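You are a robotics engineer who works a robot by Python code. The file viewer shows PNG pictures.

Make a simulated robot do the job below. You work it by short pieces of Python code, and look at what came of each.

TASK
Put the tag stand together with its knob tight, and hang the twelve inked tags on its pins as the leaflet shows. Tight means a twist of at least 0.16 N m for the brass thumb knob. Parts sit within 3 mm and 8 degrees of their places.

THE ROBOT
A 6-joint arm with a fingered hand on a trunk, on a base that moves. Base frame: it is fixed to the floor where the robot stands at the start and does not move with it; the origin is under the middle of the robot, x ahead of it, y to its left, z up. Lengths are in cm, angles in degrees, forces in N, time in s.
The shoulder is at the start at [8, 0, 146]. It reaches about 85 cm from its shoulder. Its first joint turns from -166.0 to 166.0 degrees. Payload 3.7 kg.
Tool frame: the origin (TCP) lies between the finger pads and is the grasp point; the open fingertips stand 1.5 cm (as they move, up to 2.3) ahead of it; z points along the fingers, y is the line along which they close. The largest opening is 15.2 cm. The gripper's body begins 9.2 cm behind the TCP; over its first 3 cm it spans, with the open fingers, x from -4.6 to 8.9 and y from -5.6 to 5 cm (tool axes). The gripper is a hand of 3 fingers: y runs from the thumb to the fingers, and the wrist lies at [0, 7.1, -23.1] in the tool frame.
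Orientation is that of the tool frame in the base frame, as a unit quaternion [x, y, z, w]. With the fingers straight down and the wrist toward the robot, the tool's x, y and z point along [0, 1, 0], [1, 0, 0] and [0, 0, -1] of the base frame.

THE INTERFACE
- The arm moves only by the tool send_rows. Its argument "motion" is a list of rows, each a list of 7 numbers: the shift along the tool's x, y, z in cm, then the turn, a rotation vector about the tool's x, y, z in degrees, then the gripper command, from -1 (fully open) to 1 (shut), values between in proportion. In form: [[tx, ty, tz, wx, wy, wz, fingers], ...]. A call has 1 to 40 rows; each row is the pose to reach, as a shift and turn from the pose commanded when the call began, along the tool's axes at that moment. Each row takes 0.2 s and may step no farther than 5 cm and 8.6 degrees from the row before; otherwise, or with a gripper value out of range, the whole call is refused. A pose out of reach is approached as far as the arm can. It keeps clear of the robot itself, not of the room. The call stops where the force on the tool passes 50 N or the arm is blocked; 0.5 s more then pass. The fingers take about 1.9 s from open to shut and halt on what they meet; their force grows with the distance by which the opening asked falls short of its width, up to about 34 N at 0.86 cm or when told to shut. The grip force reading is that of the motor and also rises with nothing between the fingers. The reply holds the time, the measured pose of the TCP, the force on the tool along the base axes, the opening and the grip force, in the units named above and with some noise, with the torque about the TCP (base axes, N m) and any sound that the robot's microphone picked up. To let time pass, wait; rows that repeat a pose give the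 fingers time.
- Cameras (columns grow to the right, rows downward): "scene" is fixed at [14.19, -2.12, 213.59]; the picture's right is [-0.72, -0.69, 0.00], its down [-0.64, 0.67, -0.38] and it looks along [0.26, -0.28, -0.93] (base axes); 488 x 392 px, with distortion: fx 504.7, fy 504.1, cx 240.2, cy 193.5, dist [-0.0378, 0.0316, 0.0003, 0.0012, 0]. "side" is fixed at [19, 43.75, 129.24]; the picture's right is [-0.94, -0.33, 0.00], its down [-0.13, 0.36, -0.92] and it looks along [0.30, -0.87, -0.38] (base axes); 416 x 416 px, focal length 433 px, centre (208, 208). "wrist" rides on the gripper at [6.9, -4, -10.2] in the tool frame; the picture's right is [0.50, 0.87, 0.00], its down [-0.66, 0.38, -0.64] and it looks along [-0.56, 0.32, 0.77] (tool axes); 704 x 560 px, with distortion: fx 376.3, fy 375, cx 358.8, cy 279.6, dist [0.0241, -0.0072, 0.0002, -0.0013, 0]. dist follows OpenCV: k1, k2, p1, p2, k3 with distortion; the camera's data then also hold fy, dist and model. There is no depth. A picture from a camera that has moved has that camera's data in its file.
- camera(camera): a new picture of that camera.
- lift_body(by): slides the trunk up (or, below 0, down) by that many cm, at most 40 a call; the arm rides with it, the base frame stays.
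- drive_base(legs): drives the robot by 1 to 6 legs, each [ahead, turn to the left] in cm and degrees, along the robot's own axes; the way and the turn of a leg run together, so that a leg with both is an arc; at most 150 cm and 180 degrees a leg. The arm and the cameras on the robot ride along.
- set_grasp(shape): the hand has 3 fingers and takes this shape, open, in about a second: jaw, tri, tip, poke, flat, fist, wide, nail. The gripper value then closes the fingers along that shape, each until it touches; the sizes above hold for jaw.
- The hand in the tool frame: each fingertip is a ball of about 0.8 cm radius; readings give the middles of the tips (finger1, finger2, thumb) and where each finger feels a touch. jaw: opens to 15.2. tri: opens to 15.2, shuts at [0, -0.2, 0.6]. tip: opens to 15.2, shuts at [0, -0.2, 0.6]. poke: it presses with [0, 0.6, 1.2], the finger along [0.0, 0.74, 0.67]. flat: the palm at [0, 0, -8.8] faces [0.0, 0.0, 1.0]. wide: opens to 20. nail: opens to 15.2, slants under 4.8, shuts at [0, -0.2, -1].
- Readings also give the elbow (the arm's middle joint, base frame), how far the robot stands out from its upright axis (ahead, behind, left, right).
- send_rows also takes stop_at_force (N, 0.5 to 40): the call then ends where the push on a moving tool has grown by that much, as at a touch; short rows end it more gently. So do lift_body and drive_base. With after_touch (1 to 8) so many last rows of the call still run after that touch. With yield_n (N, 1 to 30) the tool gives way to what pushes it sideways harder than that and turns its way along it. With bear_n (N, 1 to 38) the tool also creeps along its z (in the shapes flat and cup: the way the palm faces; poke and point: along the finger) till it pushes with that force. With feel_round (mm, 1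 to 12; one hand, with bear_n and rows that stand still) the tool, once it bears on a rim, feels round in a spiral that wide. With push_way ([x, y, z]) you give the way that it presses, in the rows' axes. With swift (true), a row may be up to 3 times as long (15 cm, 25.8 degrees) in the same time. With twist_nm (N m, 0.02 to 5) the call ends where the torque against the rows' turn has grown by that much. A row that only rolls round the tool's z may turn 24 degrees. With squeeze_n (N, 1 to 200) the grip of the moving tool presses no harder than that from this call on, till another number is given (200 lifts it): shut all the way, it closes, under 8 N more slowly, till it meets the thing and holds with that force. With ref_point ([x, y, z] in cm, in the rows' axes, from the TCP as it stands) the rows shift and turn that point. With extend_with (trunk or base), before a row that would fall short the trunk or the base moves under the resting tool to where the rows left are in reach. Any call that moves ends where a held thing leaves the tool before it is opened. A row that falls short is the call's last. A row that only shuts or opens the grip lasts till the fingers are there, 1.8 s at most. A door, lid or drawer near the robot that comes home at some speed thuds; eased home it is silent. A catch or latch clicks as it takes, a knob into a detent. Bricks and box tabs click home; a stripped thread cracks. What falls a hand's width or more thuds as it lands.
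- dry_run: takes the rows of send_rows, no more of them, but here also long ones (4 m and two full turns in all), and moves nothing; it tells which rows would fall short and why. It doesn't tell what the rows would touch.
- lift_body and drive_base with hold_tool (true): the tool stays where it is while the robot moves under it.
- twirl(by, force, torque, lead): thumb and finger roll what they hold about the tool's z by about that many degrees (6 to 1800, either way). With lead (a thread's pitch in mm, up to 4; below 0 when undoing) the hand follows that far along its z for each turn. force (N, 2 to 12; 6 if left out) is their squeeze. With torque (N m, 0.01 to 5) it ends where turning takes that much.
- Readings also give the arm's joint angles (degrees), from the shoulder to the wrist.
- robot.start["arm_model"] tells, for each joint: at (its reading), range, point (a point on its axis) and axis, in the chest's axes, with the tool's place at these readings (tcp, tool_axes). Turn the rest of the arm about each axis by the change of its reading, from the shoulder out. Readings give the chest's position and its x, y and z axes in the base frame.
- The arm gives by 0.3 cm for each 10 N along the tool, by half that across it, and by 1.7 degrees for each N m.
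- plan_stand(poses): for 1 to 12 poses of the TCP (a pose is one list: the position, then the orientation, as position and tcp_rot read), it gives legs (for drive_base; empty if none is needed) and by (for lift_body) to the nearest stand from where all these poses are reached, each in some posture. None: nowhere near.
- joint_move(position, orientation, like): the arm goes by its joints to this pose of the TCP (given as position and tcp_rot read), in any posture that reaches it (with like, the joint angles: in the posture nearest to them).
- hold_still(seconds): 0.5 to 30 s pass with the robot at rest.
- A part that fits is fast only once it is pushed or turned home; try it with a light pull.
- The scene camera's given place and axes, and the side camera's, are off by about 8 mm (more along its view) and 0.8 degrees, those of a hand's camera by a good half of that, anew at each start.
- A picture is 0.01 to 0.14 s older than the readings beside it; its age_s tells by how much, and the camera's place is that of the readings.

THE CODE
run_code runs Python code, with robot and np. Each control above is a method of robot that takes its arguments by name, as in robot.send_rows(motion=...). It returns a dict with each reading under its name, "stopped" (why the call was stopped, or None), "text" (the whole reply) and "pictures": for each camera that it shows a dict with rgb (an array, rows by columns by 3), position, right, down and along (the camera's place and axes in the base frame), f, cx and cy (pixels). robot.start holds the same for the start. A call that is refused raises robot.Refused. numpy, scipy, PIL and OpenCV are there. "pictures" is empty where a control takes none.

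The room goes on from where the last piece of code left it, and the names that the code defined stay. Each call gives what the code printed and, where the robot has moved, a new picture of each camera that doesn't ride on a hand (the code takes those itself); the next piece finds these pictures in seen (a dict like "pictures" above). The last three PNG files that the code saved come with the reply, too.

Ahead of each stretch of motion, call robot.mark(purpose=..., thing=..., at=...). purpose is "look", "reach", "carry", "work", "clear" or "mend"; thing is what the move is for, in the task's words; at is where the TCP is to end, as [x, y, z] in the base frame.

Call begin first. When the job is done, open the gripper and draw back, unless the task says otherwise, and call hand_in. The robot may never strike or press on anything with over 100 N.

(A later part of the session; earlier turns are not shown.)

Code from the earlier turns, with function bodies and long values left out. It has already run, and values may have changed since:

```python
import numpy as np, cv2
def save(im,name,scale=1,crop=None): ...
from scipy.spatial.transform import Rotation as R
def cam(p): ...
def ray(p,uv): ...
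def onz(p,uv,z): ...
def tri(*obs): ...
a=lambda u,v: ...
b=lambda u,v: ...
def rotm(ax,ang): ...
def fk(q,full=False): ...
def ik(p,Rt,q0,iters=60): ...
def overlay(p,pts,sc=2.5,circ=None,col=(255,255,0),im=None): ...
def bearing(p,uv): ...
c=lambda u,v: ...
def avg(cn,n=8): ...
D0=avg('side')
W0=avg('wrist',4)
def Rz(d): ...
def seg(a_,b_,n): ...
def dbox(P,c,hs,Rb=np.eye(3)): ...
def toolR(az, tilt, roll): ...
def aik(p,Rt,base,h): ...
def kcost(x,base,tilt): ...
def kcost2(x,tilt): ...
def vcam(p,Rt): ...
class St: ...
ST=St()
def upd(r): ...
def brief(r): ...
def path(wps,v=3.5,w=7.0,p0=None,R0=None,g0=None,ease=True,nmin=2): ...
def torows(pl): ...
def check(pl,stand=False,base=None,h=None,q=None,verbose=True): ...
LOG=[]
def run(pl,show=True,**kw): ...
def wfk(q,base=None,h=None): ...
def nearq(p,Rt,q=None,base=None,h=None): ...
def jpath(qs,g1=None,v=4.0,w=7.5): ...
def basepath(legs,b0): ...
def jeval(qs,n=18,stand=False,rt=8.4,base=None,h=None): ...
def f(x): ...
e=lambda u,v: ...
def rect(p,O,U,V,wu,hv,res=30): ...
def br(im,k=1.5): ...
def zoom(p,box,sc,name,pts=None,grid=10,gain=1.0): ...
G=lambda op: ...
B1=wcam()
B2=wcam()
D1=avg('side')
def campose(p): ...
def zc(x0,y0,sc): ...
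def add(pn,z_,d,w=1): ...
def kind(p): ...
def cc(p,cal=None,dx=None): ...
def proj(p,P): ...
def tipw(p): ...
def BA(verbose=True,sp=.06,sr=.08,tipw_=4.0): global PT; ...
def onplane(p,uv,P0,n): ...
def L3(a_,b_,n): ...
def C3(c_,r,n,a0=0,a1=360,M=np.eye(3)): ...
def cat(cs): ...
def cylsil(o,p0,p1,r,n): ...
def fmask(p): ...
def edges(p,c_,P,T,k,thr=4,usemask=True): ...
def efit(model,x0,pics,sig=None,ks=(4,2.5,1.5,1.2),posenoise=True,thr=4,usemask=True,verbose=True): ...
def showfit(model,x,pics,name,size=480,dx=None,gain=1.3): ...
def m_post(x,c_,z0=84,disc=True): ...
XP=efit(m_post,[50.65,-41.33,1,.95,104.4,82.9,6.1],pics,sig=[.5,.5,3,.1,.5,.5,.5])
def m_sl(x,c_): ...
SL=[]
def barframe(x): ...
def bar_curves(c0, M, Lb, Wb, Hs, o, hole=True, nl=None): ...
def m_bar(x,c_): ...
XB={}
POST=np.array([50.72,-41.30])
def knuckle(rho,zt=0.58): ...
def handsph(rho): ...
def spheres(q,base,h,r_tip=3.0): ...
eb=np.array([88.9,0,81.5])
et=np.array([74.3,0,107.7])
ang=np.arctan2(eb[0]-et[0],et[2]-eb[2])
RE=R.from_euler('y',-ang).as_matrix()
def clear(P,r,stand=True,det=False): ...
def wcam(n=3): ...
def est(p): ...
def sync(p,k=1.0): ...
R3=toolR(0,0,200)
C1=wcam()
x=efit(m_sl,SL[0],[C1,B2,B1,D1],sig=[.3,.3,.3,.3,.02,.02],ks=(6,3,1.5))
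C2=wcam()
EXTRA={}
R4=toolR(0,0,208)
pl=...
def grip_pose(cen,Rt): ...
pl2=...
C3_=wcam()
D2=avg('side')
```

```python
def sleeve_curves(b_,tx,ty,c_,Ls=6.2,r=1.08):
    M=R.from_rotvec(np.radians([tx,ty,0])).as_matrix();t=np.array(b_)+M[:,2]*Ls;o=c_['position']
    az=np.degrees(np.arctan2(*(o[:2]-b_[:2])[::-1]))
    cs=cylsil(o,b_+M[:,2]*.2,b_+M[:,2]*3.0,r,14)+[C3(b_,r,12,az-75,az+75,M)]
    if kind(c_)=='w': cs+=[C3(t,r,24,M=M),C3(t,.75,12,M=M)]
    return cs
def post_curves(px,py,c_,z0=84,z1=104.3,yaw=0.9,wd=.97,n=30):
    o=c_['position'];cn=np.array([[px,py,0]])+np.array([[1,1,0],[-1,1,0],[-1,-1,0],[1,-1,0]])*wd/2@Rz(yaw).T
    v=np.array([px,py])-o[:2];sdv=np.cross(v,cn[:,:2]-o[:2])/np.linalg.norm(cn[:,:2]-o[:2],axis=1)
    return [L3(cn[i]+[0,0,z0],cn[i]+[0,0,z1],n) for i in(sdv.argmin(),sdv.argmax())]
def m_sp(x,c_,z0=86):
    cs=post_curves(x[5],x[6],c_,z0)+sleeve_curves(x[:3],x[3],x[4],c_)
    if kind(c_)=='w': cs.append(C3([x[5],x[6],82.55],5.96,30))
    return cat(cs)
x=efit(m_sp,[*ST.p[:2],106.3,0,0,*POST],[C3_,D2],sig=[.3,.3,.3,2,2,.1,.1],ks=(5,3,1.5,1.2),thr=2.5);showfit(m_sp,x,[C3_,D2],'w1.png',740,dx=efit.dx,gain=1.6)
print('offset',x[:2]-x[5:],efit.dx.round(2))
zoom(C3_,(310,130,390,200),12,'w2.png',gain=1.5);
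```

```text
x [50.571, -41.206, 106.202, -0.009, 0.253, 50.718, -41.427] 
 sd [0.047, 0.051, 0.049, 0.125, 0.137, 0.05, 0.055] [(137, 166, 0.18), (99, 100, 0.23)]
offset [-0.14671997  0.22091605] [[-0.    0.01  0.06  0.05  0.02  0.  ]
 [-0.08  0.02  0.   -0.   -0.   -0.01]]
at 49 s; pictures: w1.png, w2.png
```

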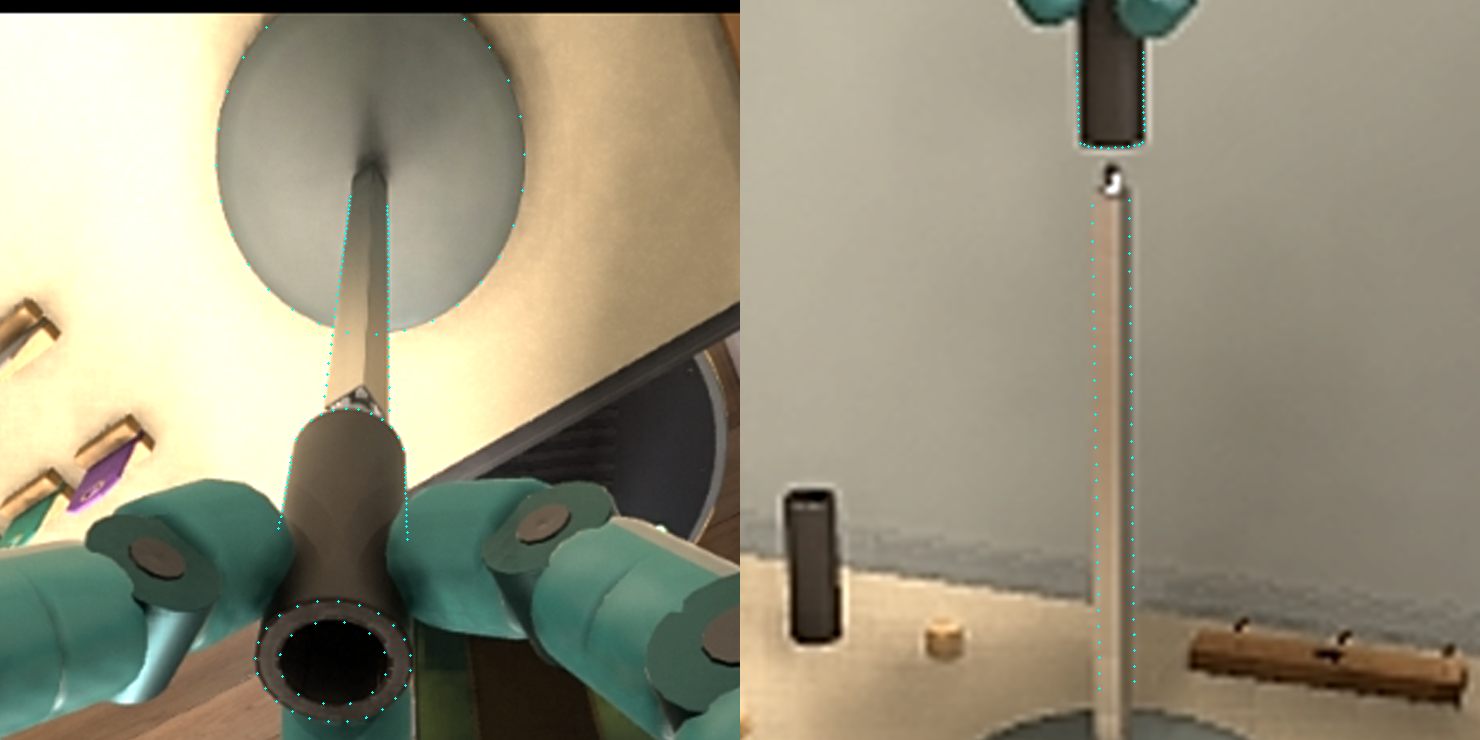

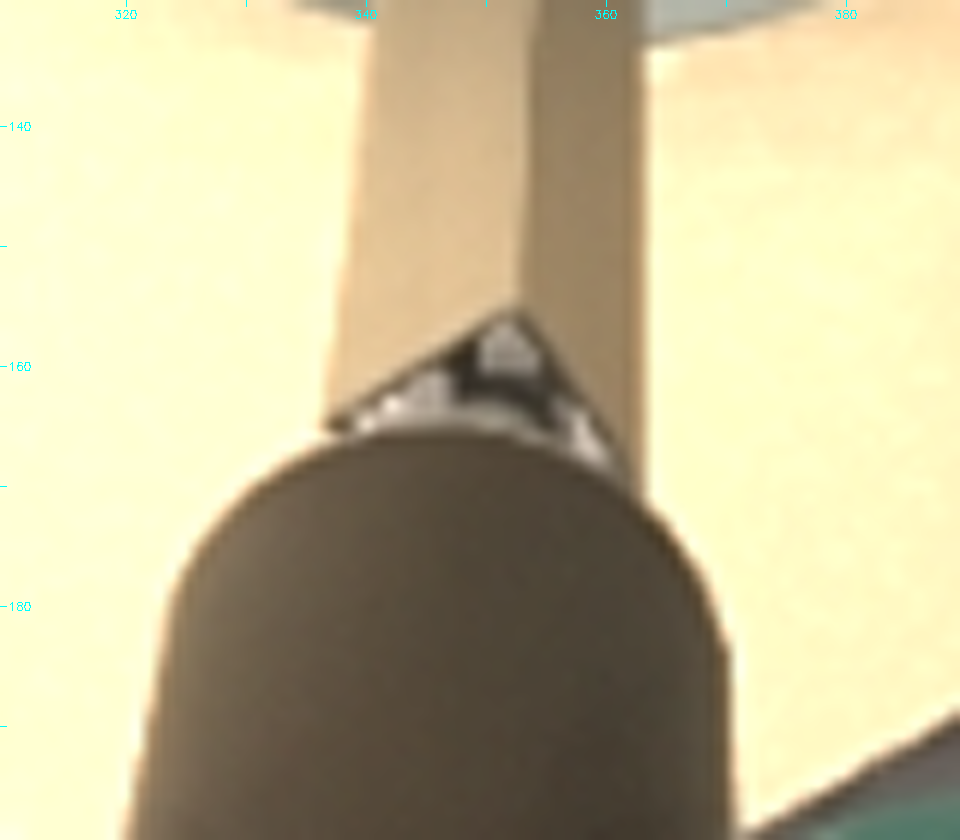

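```python
def post_top(px,py,zt,c_,yaw=.9,wd=.98,near=True):
    cn=np.array([[px,py,zt]])+np.array([[1,1,0],[-1,1,0],[-1,-1,0],[1,-1,0]])*wd/2@Rz(yaw).T;o=c_['position']
    i=np.linalg.norm(cn-o,axis=1).argmin()
    return [L3(cn[i],cn[i]+.8*(cn[(i+d)%4]-cn[i]),8) for d in(1,3)]
def m_sp2(x,c_):
    cs=post_curves(x[5],x[6],c_,97,wd=x[8])+sleeve_curves(x[:3],x[3],x[4],c_,r=x[9])
    if kind(c_)=='w': cs+=post_top(x[5],x[6],x[7],c_,wd=x[8])
    return cat(cs)
for zt in (104.4,104.55):
    x=efit(m_sp2,[50.57,-41.2,106.2,0,0,50.72,-41.4,zt,.98,1.09],[C3_,D2],sig=[.3,.3,.3,2,2,.2,.2,.01,.03,.03],ks=(3,1.5,1.2),thr=2.5);print('offset',x[:2]-x[5:7])
showfit(m_sp2,x,[C3_,D2],'w1.png',740,dx=efit.dx,gain=1.6)
cn=np.array([[x[5],x[6],104.5]])+np.array([[1,1,0],[-1,1,0],[-1,-1,0],[1,-1,0]])*.49
zoom(D2,(188,132,208,156),36,'w2.png',proj(cc(D2,dx=efit.dx[1]),np.vstack([cn,[x[5],x[6],105.3]])),gain=1.5);
```

```text
x [50.546, -41.211, 106.172, -0.008, 0.175, 50.66, -41.41, 104.401, 0.966, 1.092] 
 sd [0.054, 0.06, 0.053, 0.143, 0.152, 0.054, 0.062, 0.01, 0.006, 0.006] [(130, 152, 0.11), (100, 100, 0.11)]
offset [-0.11399562  0.19888654]
x [50.544, -41.214, 106.209, 0.028, 0.223, 50.691, -41.439, 104.55, 0.96, 1.089] 
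 sd [0.054, 0.06, 0.053, 0.142, 0.152, 0.054, 0.061, 0.01, 0.006, 0.006] [(129, 152, 0.11), (100, 100, 0.13)]
offset [-0.1470792   0.22501212]
at 49 s; pictures: w1.png, w2.png
```

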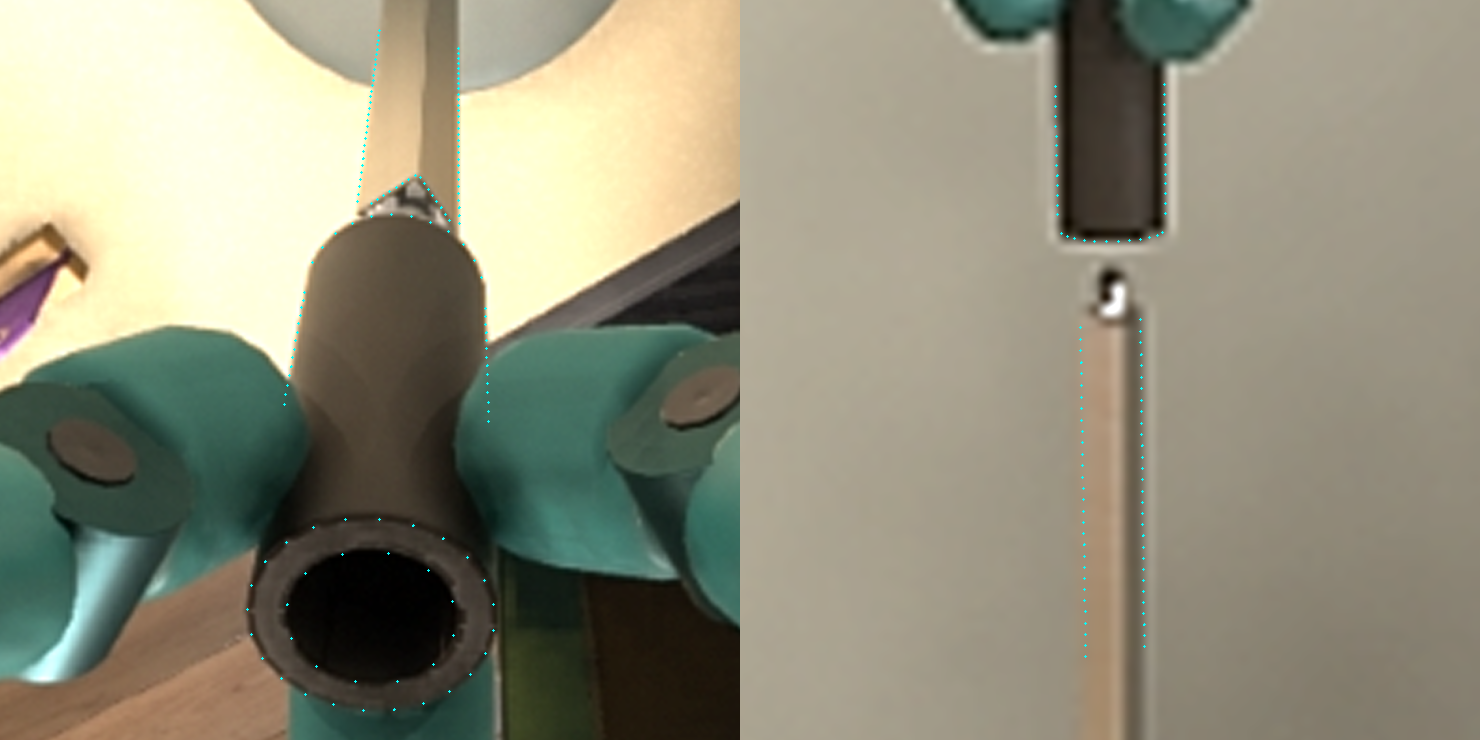

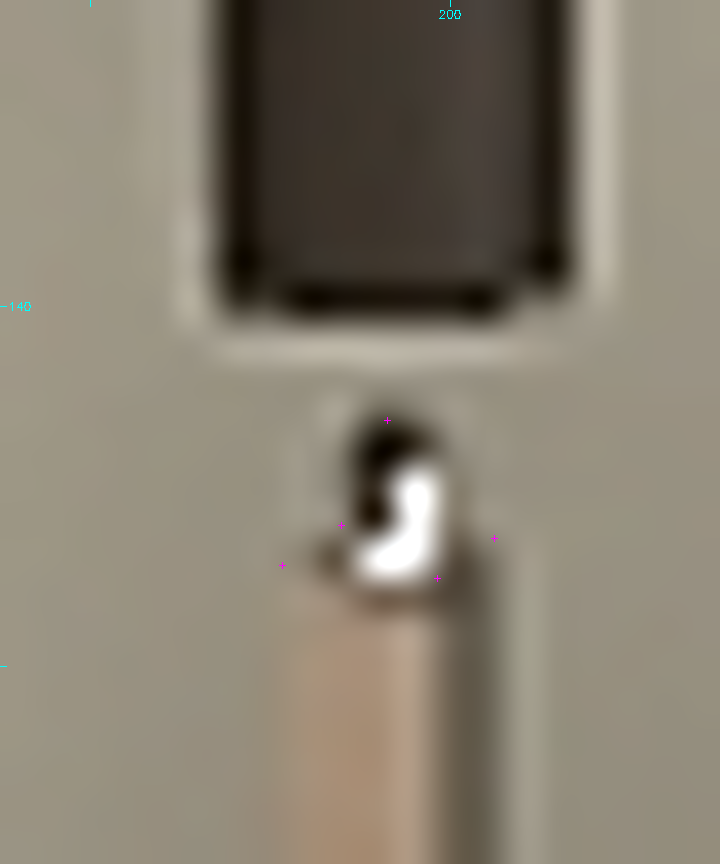

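```python
p0=ST.cp+[.11,-.20,0]
pl=[(p0+[0,0,-d],ST.cR,1.0) for d in (.4,.9,1.3,1.55,1.8,2.05,2.4,2.9,3.5,4.0)]
r=run(pl,stop_at_force=2.5)
C4=wcam();zoom(C4,(250,100,450,330),4,'w1.png',gain=1.4);
```

```text
{'stopped': None, 'time_s': 51.6, 'position': [50.92, -41.61, 107.66], 'contact_force': [-0.1, 0.8, 0.5], 'moment': [0.01, 0.06, -0.02], 'opening': 1.76, 'grasp_force': 5.8, 'fingertips': [[1.4, 0.84, 0.61], [-1.49, 0.77, 0.63], [0.01, -1.8, 0.6]], 'joint angles': [-6.6, 16.4, 0.0, 119.7, 29.2, -104.2, 148.6], 'chest position': [5.64, -30.28, 145.96]}
    touch: [[0.96, 0.41, 0.56], [-0.98, 0.26, 0.55], [-0.06, -1.15, 0.61]]
    joints allow a turn about the tool's z of: [30.0, -20.0]
  err [ 0.09 -0.11  0.06] [ 0.14 -0.22 -0.26]
at 52 s; pictures: scene, side, w1.png
```

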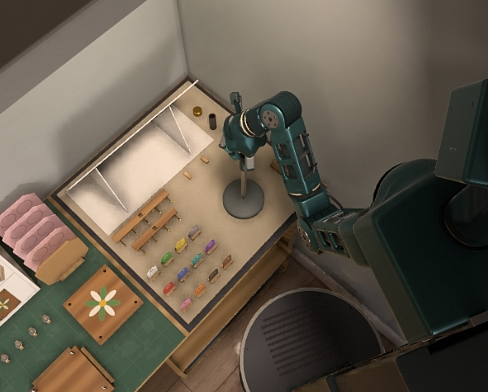

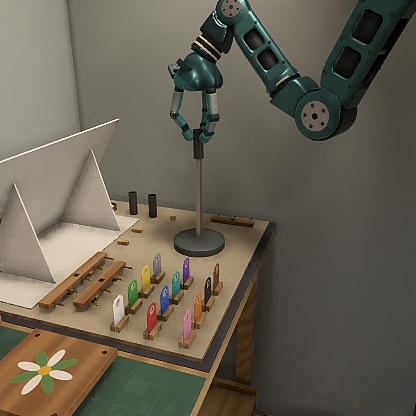

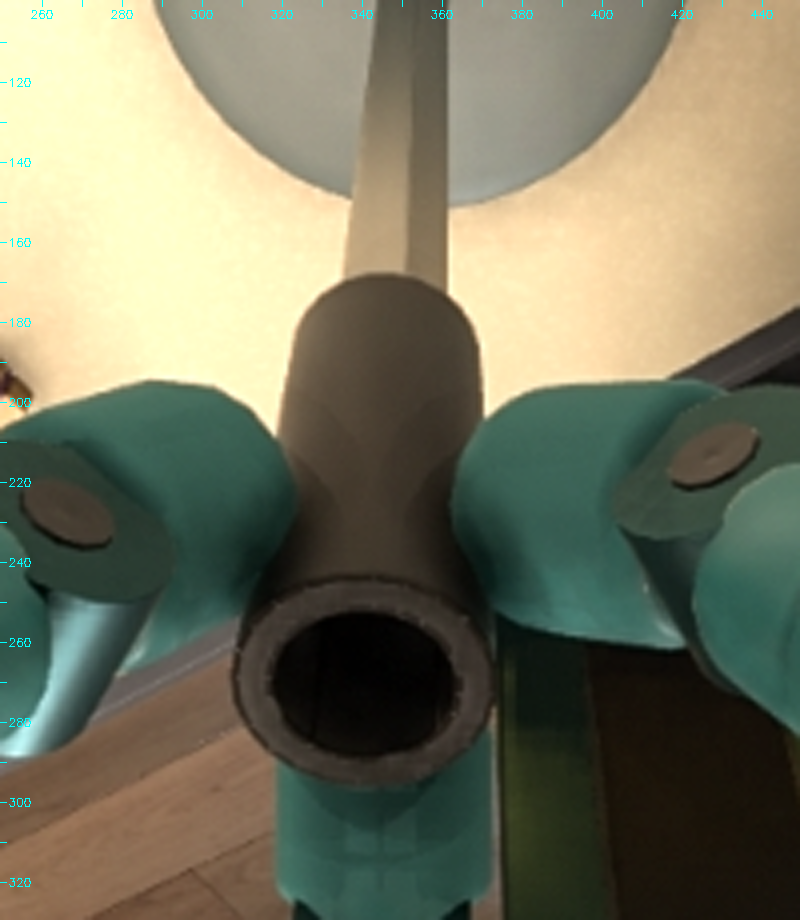

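```python
PA=ST.cp[:2].copy()   # commanded xy at which the grip centre is on the post
def lean(t,z):
    Rt=toolR(208,t,208);s_=.18*(1-np.cos(np.radians(t)))/(1-np.cos(np.radians(32)))
    return np.array([*PA,z])-Rt@np.array([0,s_,.6]),Rt
pl=path([lean(0,102.5),lean(8,100.6),lean(16,99.0),lean(24,97.6),lean(32,96.0)],v=1.2,w=3.5,ease=False)
check(pl)
r=run(pl,stop_at_force=6,squeeze_n=3)
C5=wcam();save(C5['rgb'],'w1.png',1.5);zoom(robot.camera(camera='side')['pictures']['side'],(130,60,270,260),5,'w2.png');
```

```text
13 rows; qmin [ -20.   12.    0.   79.    4. -102.  144.] qmax [ -7.  26.   0. 118.  29. -96. 147.] end [-20.  26.   0.  79.   4. -98. 147.] 
 {'wall': (13.3, 15, 0), 'easel': (8.9, 20, 12), 'post': (-1.0, 39, 10), 'table': (13.6, 48, 12), 'fwall': (29.0, 20, 12)}
{'stopped': None, 'time_s': 56.7, 'position': [51.39, -41.22, 96.38], 'contact_force': [1.9, 1.0, -0.5], 'moment': [0.03, -0.13, -0.03], 'opening': 1.8, 'grasp_force': 3.6, 'fingertips': [[1.59, 0.87, 0.74], [-1.67, 0.85, 0.65], [0.02, -1.7, 0.47]], 'joint angles': [-19.9, 25.6, 0.0, 78.5, 4.6, -97.2, 147.0], 'chest position': [5.67, -30.27, 145.96]}
    touch: [[1.05, 0.67, 0.62], [-1.15, 0.6, 0.57], [0.06, -1.16, 0.8]]
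    joints allow a turn about the tool's z of: [20.0, -50.0]
  err [ 0.14  0.06 -0.03] [ 0.07 -0.16  0.02]
at 57 s; pictures: scene, side, w1.png, w2.png
```

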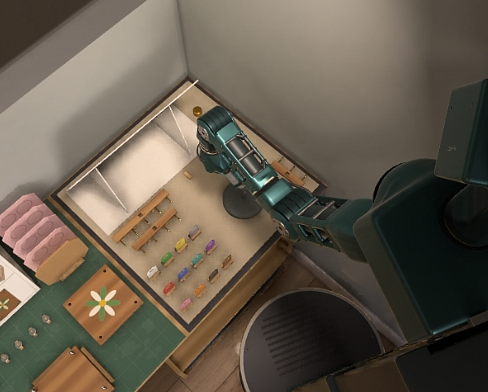

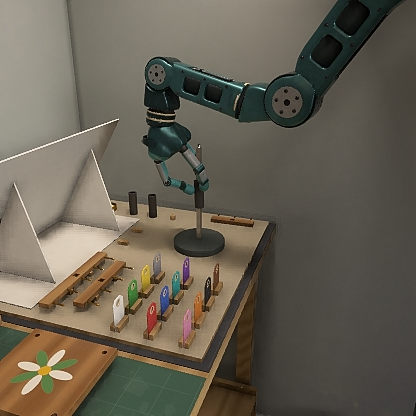

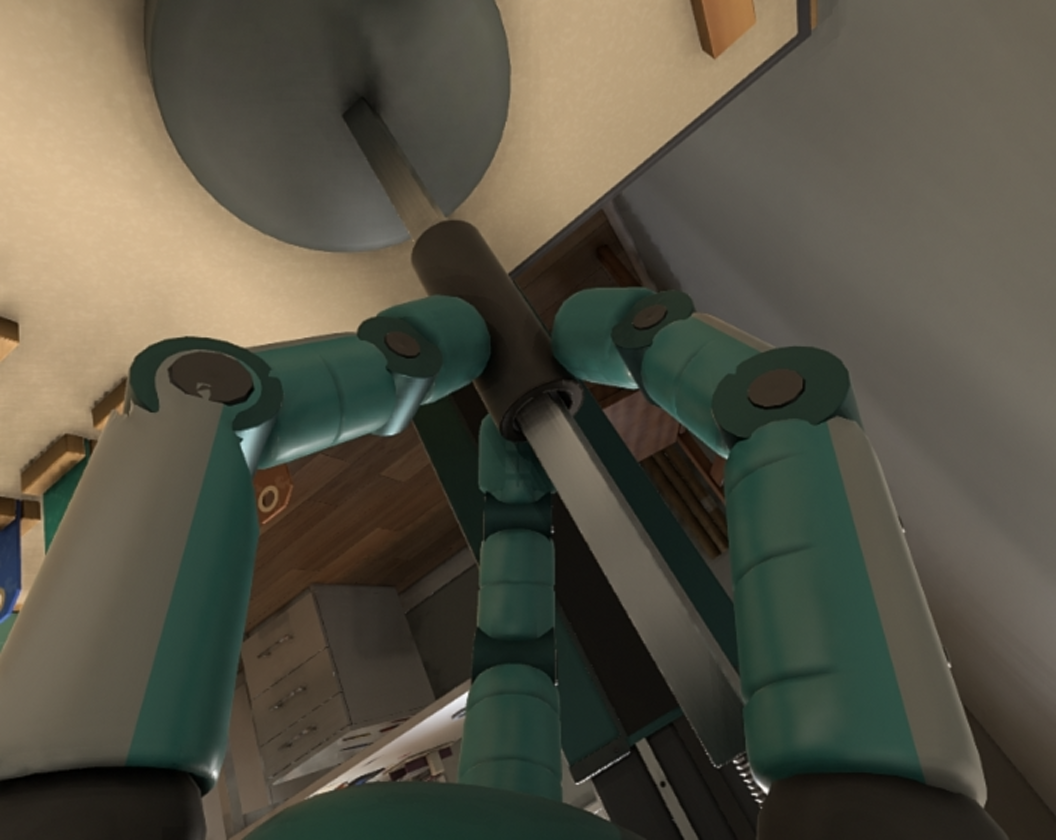

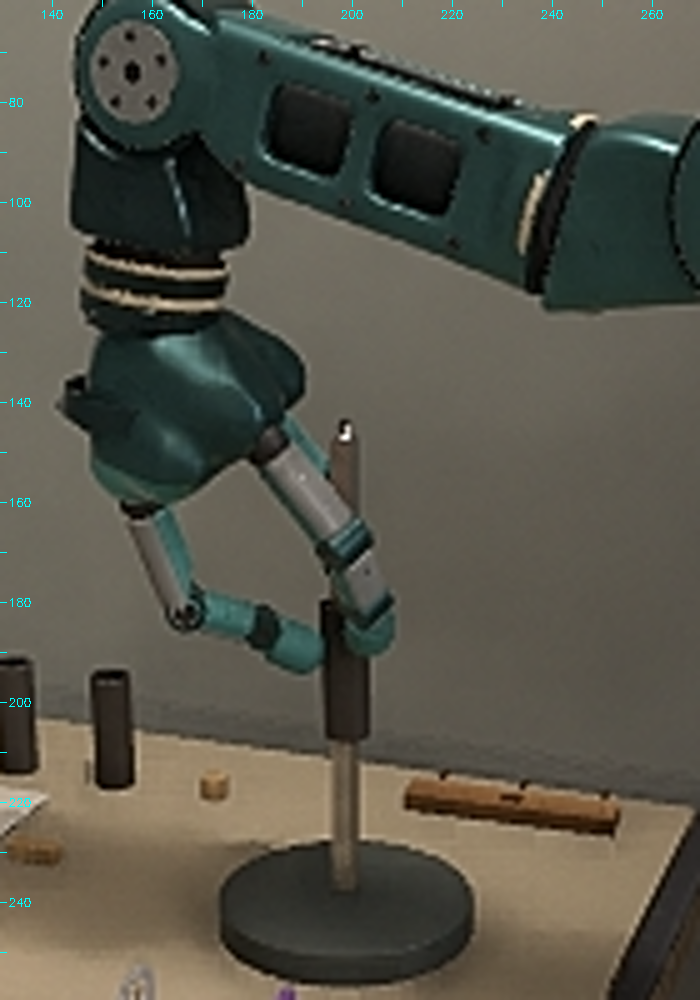

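```python
SKIP=[]
def check(pl,stand=False,base=None,h=None,q=None,verbose=True,rho=None,skiptips=()):
    base=ST.base if base is None else base;h=ST.h if h is None else h;q=ST.q if q is None else q
    worst={};qs=[];tips=[28,29,30,37,38,39,46,47,48]
    for i,(p,Rt,g) in enumerate(pl):
        sol=aik(p,Rt,base,h)
        if not sol: print('row',i,'no IK',p.round(1));continue
        qn=min(sol,key=lambda x:np.abs(x-q).max())
        if np.abs(qn-q).max()>25 and i: print('row',i,'jump',q.round(0),qn.round(0))
        q=qn;qs.append(q);P,r=spheres(q,base,h,max(0.8+7.6*(1-g)/2,rho or 0))
        d=clear(P,r,stand=stand,det=True)
        if skiptips:
            r2=r.copy();r2[tips]=-50;d2=clear(P,r2,stand=stand,det=True)
            for k in skiptips: d[k]=d2[k]
        for k,v in d.items():
            if k not in worst or v[0]<worst[k][0]: worst[k]=(v[0],v[1],i)
    qs=np.array(qs)
    if verbose and len(qs): print(len(pl),'rows; qmin',qs.min(0).round(0),'qmax',qs.max(0).round(0),'end',q.round(0),'\n  ',{k:v for k,v in worst.items() if v[0]<6})
    return q
PA=PA+.08*np.array([.88,.47])
pl=[(*lean(32,z),1.0) for z in (95.3,94,92.5,91,89.6,88.6,88.0,87.6,87.3,87.0,86.8)]
check(pl,rho=1.8,skiptips=['post'])
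r=run(pl,stop_at_force=3)
C6=wcam();save(C6['rgb'],'w1.png',1.5);zoom(avg('side',3),(130,120,270,260),7,'w2.png');
for z in (104,107): print([q.round(0) for q in aik((50.1,-41.3,z),toolR(0,0,181),ST.base,146)],[q.round(0) for q in aik((51.3,-43.5,z),toolR(0,0,241),ST.base,146)])
```

```text
11 rows; qmin [-20.  25.   0.  56.   4. -96. 145.] qmax [-20.  27.   0.  77.   5. -77. 147.] end [-20.  27.   0.  56.   5. -77. 145.] 
   {'post': (1.8, 36, 0), 'table': (3.9, 48, 10)}
{'stopped': "stopped in row 8: the force on the tool changed by as much as was asked; the commanded pose now lies on the row's line, as far along as the tool got", 'time_s': 60.7, 'position': [51.5, -41.3, 88.62], 'contact_force': [1.7, 0.3, 1.4], 'moment': [-0.01, -0.07, -0.02], 'opening': 1.81, 'grasp_force': 2.7, 'fingertips': [[1.59, 0.87, 0.74], [-1.8, 0.98, 0.75], [0.06, -1.71, 0.54]], 'joint angles': [-20.1, 26.5, 0.0, 60.0, 4.5, -79.8, 145.8], 'chest position': [5.66, -30.29, 145.96]}
    touch: [[0.94, 0.76, 0.54], [-1.0, 0.6, 0.53], [-0.09, -1.12, 0.95]]
    joints allow a turn about the tool's z of: [20.0, -50.0]
    stopped in row 8: the force on the tool changed by as much as was asked; the commanded pose now lies on the row's line, as far along as the tool got
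  err [ 0.18 -0.06  1.41] [-0.03 -0.1   0.03]
[array([-12.,   9.,   0., 121.,  10., -91., 168.])] [array([  -1.,   20.,    0.,  105.,   44., -113.,  117.])]
[array([-12.,  12.,   0., 125.,  10., -98., 170.])] []
at 61 s; pictures: scene, side, w1.png, w2.png
```

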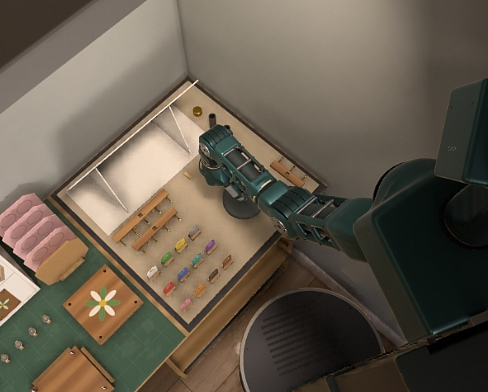

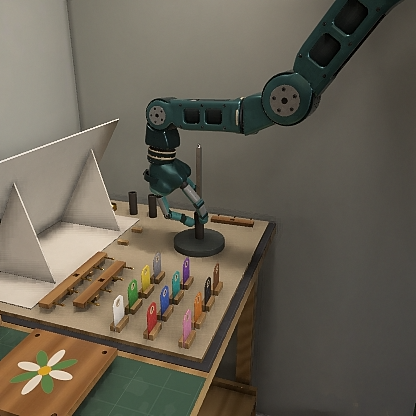

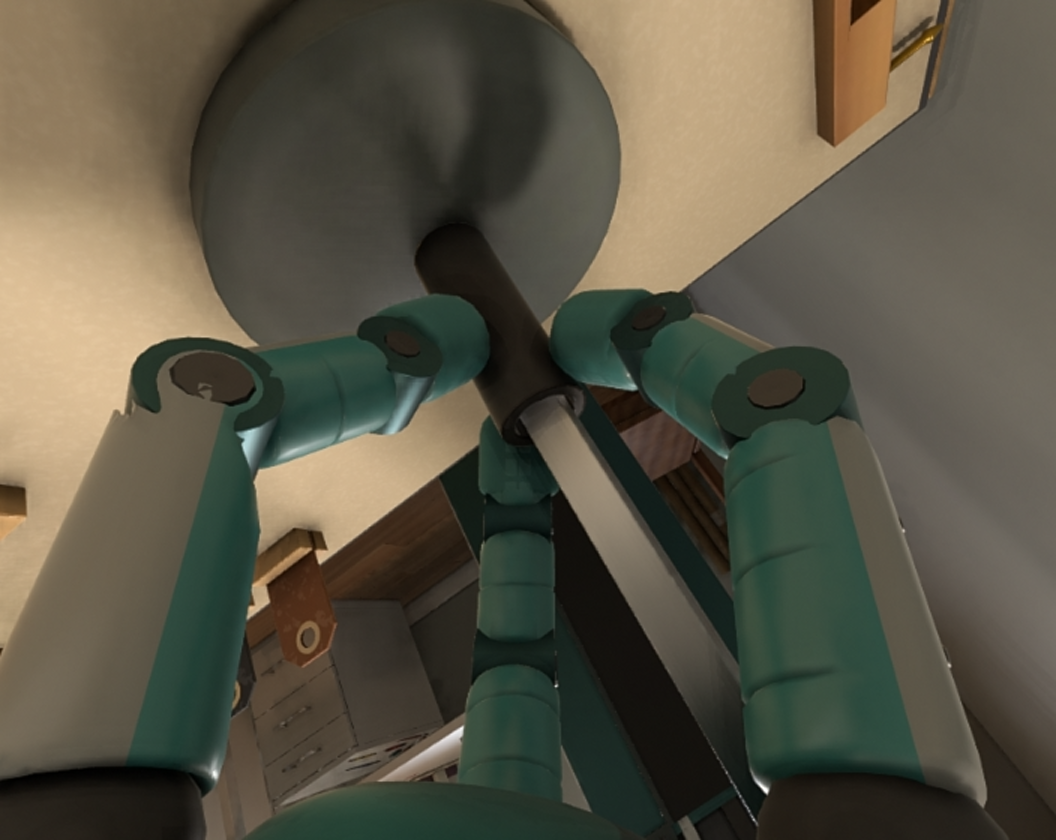

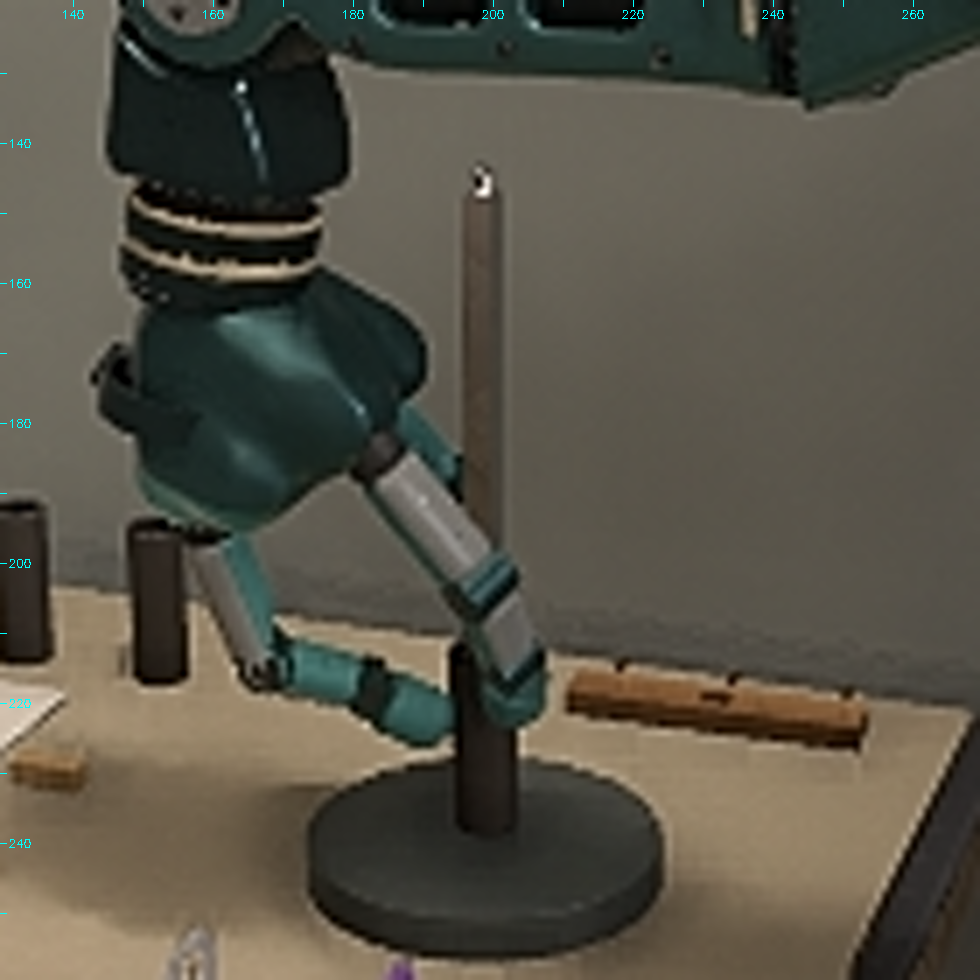

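```python
def bargrip(C,yaw,along,single_on_pins,ztip,roll,tilt=0,az=0,off=.8):
    M=Rz(yaw);Rt=toolR(az,tilt,roll)
    cen=np.array([C[0],C[1],ztip])+M@np.array([off if single_on_pins else -off,along,0])
    return cen-Rt@[0,0,.6],Rt
x=efit(m_bar,XB['b3'],[W0,B2,C3_,C6,D0],sig=[.2,.2,.2,2,.1,.05,.05],ks=(3,2,1.5,1.2));XB['b3']=x
EXTRA={'s2':([68.2,-52.6,84.2],[1.1,1.1,3.1]),'disc':([50.7,-41.3,81.8],[5,5,.75]),'sl':([50.7,-41.3,85.6],[1,1,3.1])}
yb=x[3];Pg,Rg=bargrip(x[:2],yb,2.2,True,82.0,120+yb,5,180+yb,.9);print(Pg)
op=[(ST.cp,ST.cR,G(4.6))]
pl=path([(ST.cp+[3.6,1.6,1.2],toolR(208,30,208)),((56.2,-46,92),toolR(215,18,210)),((52,-52.5,90.5),toolR(255,7,212)),(Pg+[.3,.3,4.2],Rg,G(4.4)),(Pg+[0,0,2.6],Rg)],g0=G(4.6),v=2.6,w=6)
check(pl);check([(Pg,Rg,G(4.4))],q=nearq(pl[-1][0],Rg))
```

```text
x [46.858, -55.819, 82.004, 92.655, 11.202, 2.223, 1.048] 
 sd [0.043, 0.043, 0.054, 0.11, 0.036, 0.01, 0.015] [(68, 86, 0.12), (59, 86, 0.17), (49, 86, 0.29), (40, 86, 0.15), (81, 86, 0.24)]
[ 44.61596243 -54.96937851  82.59771682]
14 rows; qmin [-22.   8.   0.  54.   5. -79.  99.] qmax [ 16.  32.   0.  85.  36. -76. 147.] end [ 16.   8.   0.  80.  36. -76.  99.] 
   {'wall': (0.7, 26, 13), 'post': (0.1, 35, 4), 'table': (2.6, 39, 13), 'disc': (3.3, 48, 0), 'sl': (0.4, 39, 0)}
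1 rows; qmin [ 16.   9.   0.  73.  37. -71.  95.] qmax [ 16.   9.   0.  73.  37. -71.  95.] end [ 16.   9.   0.  73.  37. -71.  95.] 
   {'wall': (0.7, 26, 0), 'table': (-0.0, 39, 0), 'disc': (5.3, 46, 0)}
at 61 s; pictures: none, as the robot has not moved
```

```python
pl=path([(ST.cp+[4.2,1.6,1.0],toolR(208,29,208)),((59,-44,91.5),toolR(212,17,208)),((56,-51.5,91),toolR(240,7,208)),((49.5,-53.8,89),toolR(272,5,211)),(Pg+[.3,.3,4.2],Rg,G(4.4)),(Pg+[0,0.1,2.6],Rg)],g0=G(4.6),v=2.8,w=6)
check(pl)
robot.mark(purpose='clear',thing='first sleeve',at=list(pl[2][0]))
run(op,show=False)
robot.mark(purpose='reach',thing='short bar (3 pins)',at=list(Pg))
r=run(pl)
C7=wcam();save(C7['rgb'],'w1.png',1.5);D3=avg('side',4);zoom(D3,(160,120,290,260),7,'w2.png');
```

```text
14 rows; qmin [-21.   8.   0.  52.   5. -79.  99.] qmax [ 16.  33.   0.  85.  36. -73. 147.] end [ 16.   8.   0.  80.  36. -76.  99.] 
   {'wall': (0.8, 26, 13), 'easel': (5.1, 20, 4), 'post': (0.9, 39, 0), 'table': (2.6, 39, 13), 'disc': (3.2, 48, 0), 'sl': (0.4, 39, 0)}
{'stopped': None, 'time_s': 65.2, 'position': [44.55, -54.59, 85.13], 'contact_force': [0.5, -0.1, -0.7], 'moment': [0.0, 0.02, 0.03], 'opening': 4.35, 'grasp_force': 0.0, 'fingertips': [[2.66, 1.53, 0.61], [-2.62, 1.54, 0.52], [-0.02, -3.12, 0.72]], 'joint angles': [15.6, 7.6, 0.0, 80.6, 35.9, -75.5, 99.1], 'chest position': [5.7, -30.32, 145.96]}
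    joints allow a turn about the tool's z of: [50.0, -290.0]
  err [-0.07  0.28 -0.07] [-0.19  0.07  0.06]
at 65 s; pictures: scene, side, w1.png, w2.png
```

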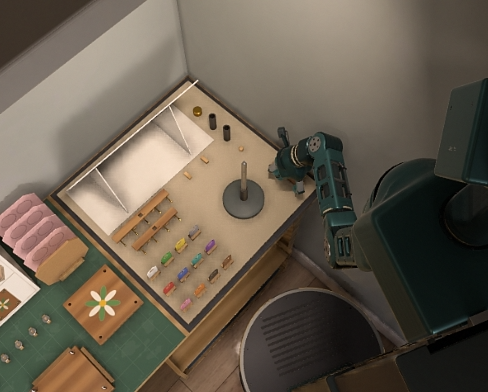

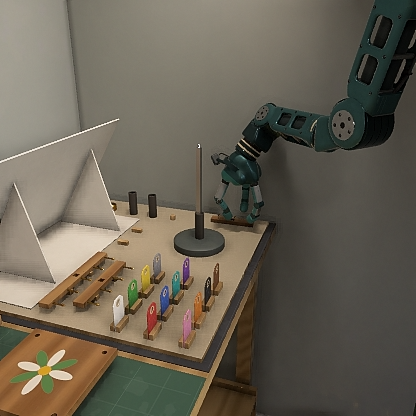

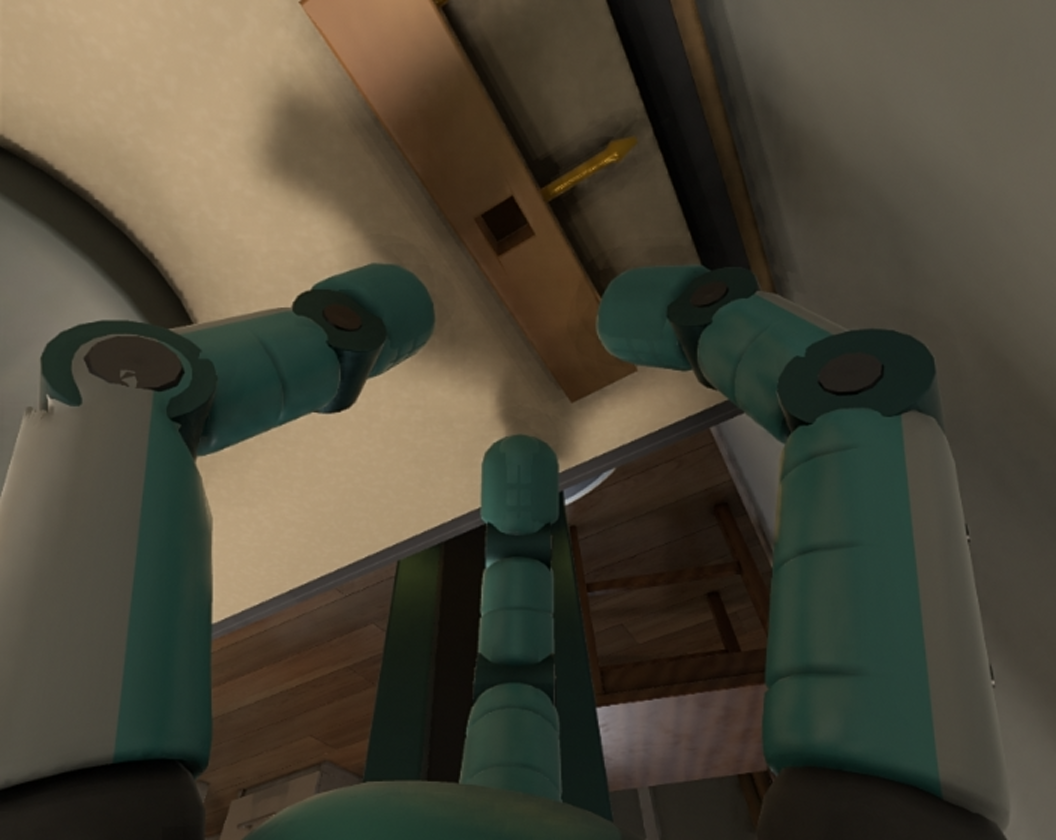

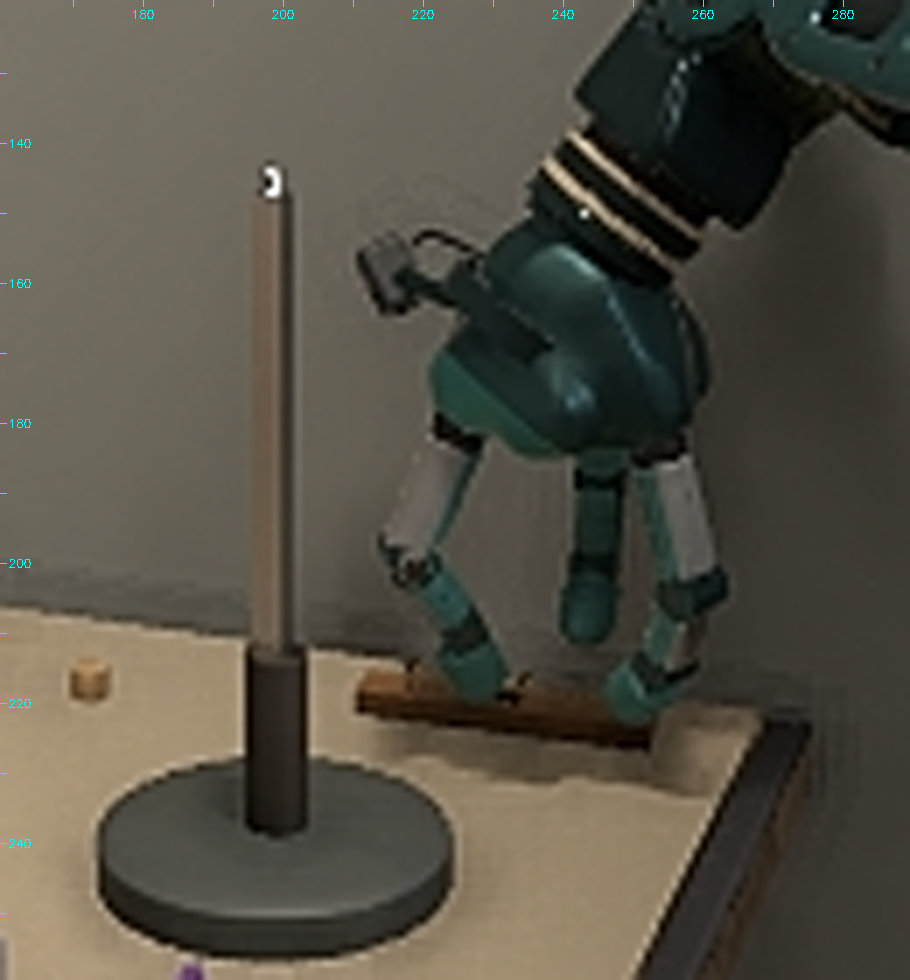

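```python
xp=efit(m_post,XP,[D3,seen['scene']],sig=[.3,.3,.01,.001,.01,.01,.001],ks=(2,1.5))
x=efit(m_bar,XB['b3'],[C7,B2,C3_,W0],sig=[.2,.2,.2,2,.1,.05,.05],ks=(5,3,1.5,1.2),thr=2.5);XB['b3']=x;showfit(m_bar,x,[C7],'w1.png',700,dx=efit.dx);print(efit.dx[0].round(2))
sync(C7,.8)
yb=x[3];Pg,Rg=bargrip(x[:2],yb,2.2,True,82.0,120+yb,5,180+yb,.9);print(Pg)
pl=[(Pg+[0,0,d],Rg,G(4.4)) for d in (1.8,1.1,.6,.3,.1,-.05,-.2,-.35,-.5)]
r=run(pl,stop_at_force=2)
C8=wcam();save(C8['rgb'],'w2.png',1.5)
```

```text
x [50.68, -41.32, 0.957, 0.953, 104.505, 82.549, 5.96] 
 sd [0.069, 0.084, 0.01, 0.001, 0.01, 0.01, 0.001] [(98, 118, 0.26), (113, 118, 0.17)]
x [46.879, -55.839, 82.046, 92.596, 11.167, 2.215, 1.056] 
 sd [0.042, 0.039, 0.062, 0.082, 0.035, 0.008, 0.011] [(60, 86, 0.09), (58, 86, 0.18), (49, 86, 0.23), (68, 86, 0.13)]
[ 0.02 -0.02 -0.01  0.    0.02 -0.01]
[ 44.63784461 -54.98700456  82.59771682]
{'stopped': "stopped in row 7: the force on the tool changed by as much as was asked; the commanded pose now lies on the row's line, as far along as the tool got", 'time_s': 67.3, 'position': [44.69, -54.96, 82.79], 'contact_force': [-0.2, -0.5, 0.7], 'moment': [0.02, -0.03, 0.0], 'opening': 4.35, 'grasp_force': 0.1, 'fingertips': [[2.66, 1.53, 0.61], [-2.62, 1.54, 0.52], [-0.04, -3.06, 0.59]], 'joint angles': [15.8, 9.2, 0.0, 73.7, 36.9, -71.3, 95.6], 'chest position': [5.66, -30.3, 145.96]}
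    touch: [-, -, [-0.5, -3.33, 1.6]]
    joints allow a turn about the tool's z of: [60.0, -290.0]
    stopped in row 7: the force on the tool changed by as much as was asked; the commanded pose now lies on the row's line, as far along as the tool got
  err [0.05 0.03 0.69] [-0.25 -0.04 -0.03]
at 67 s; pictures: scene, side, w1.png, w2.png
```

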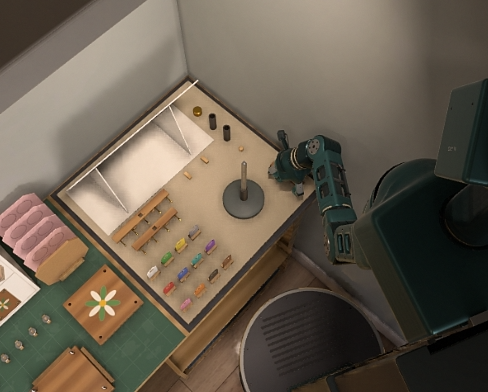

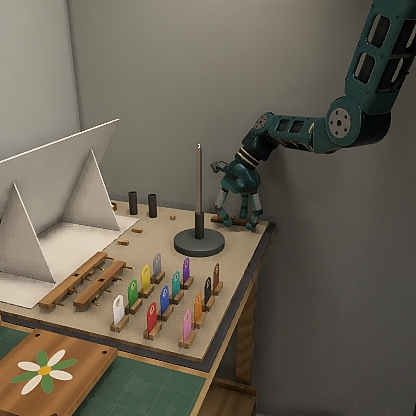

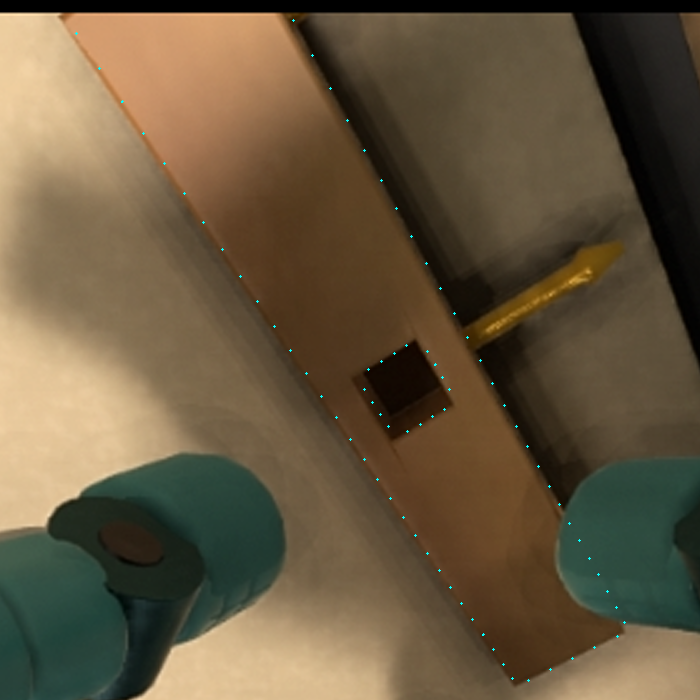

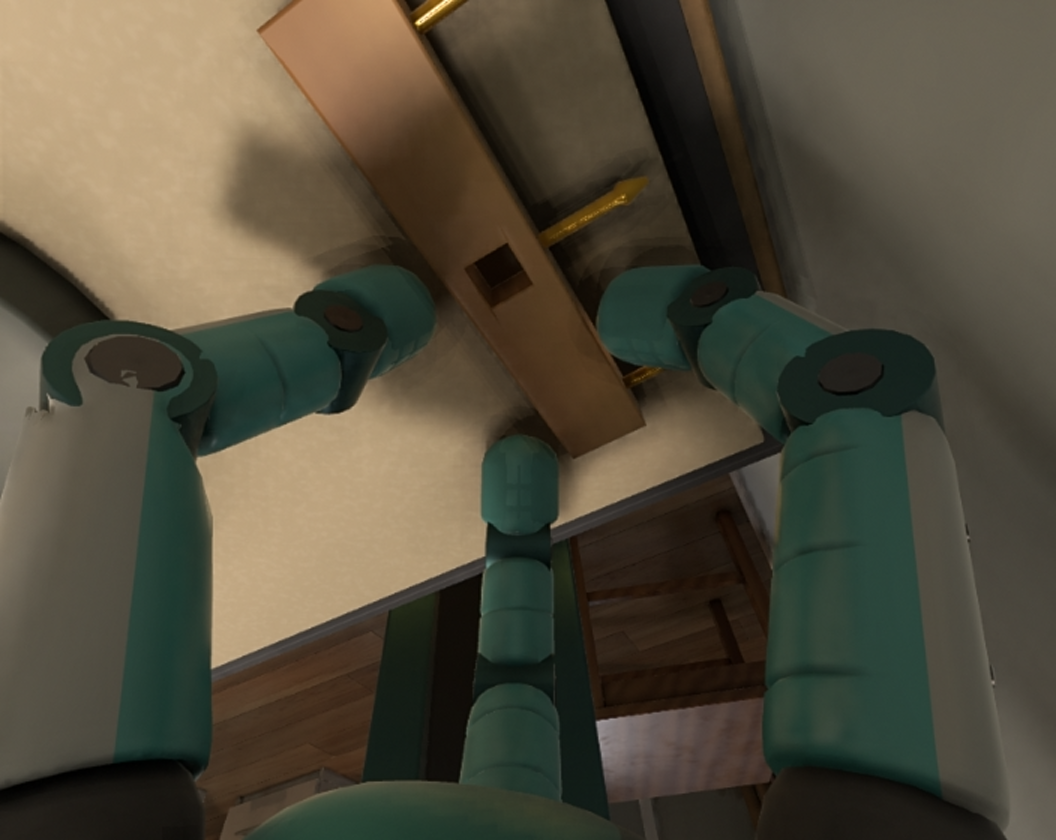

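```python
r=run([(ST.cp,ST.cR,1.0)],squeeze_n=7)
C9=wcam();save(C9['rgb'],'w2.png',1.5)
```

```text
{'stopped': None, 'time_s': 68.0, 'position': [44.68, -54.96, 82.79], 'contact_force': [-0.3, 0.6, 1.5], 'moment': [0.0, -0.01, 0.01], 'opening': 2.56, 'grasp_force': 0.0, 'fingertips': [[2.1, 1.19, 0.71], [-2.0, 1.25, 0.66], [0.01, -2.06, 0.71]], 'joint angles': [15.8, 9.2, 0.0, 73.7, 36.9, -71.2, 95.6], 'chest position': [5.64, -30.29, 145.96]}
    mean force: [0.08, -0.07, 0.29]
    touch: [[1.62, 0.9, 0.92], [-1.38, 1.56, 0.7], [0.61, -1.72, 0.72]]
    joints allow a turn about the tool's z of: [60.0, -290.0]
  err [-0.01  0.    0.  ] [0.15 0.05 0.1 ]
at 68 s; pictures: scene, side, w2.png
```

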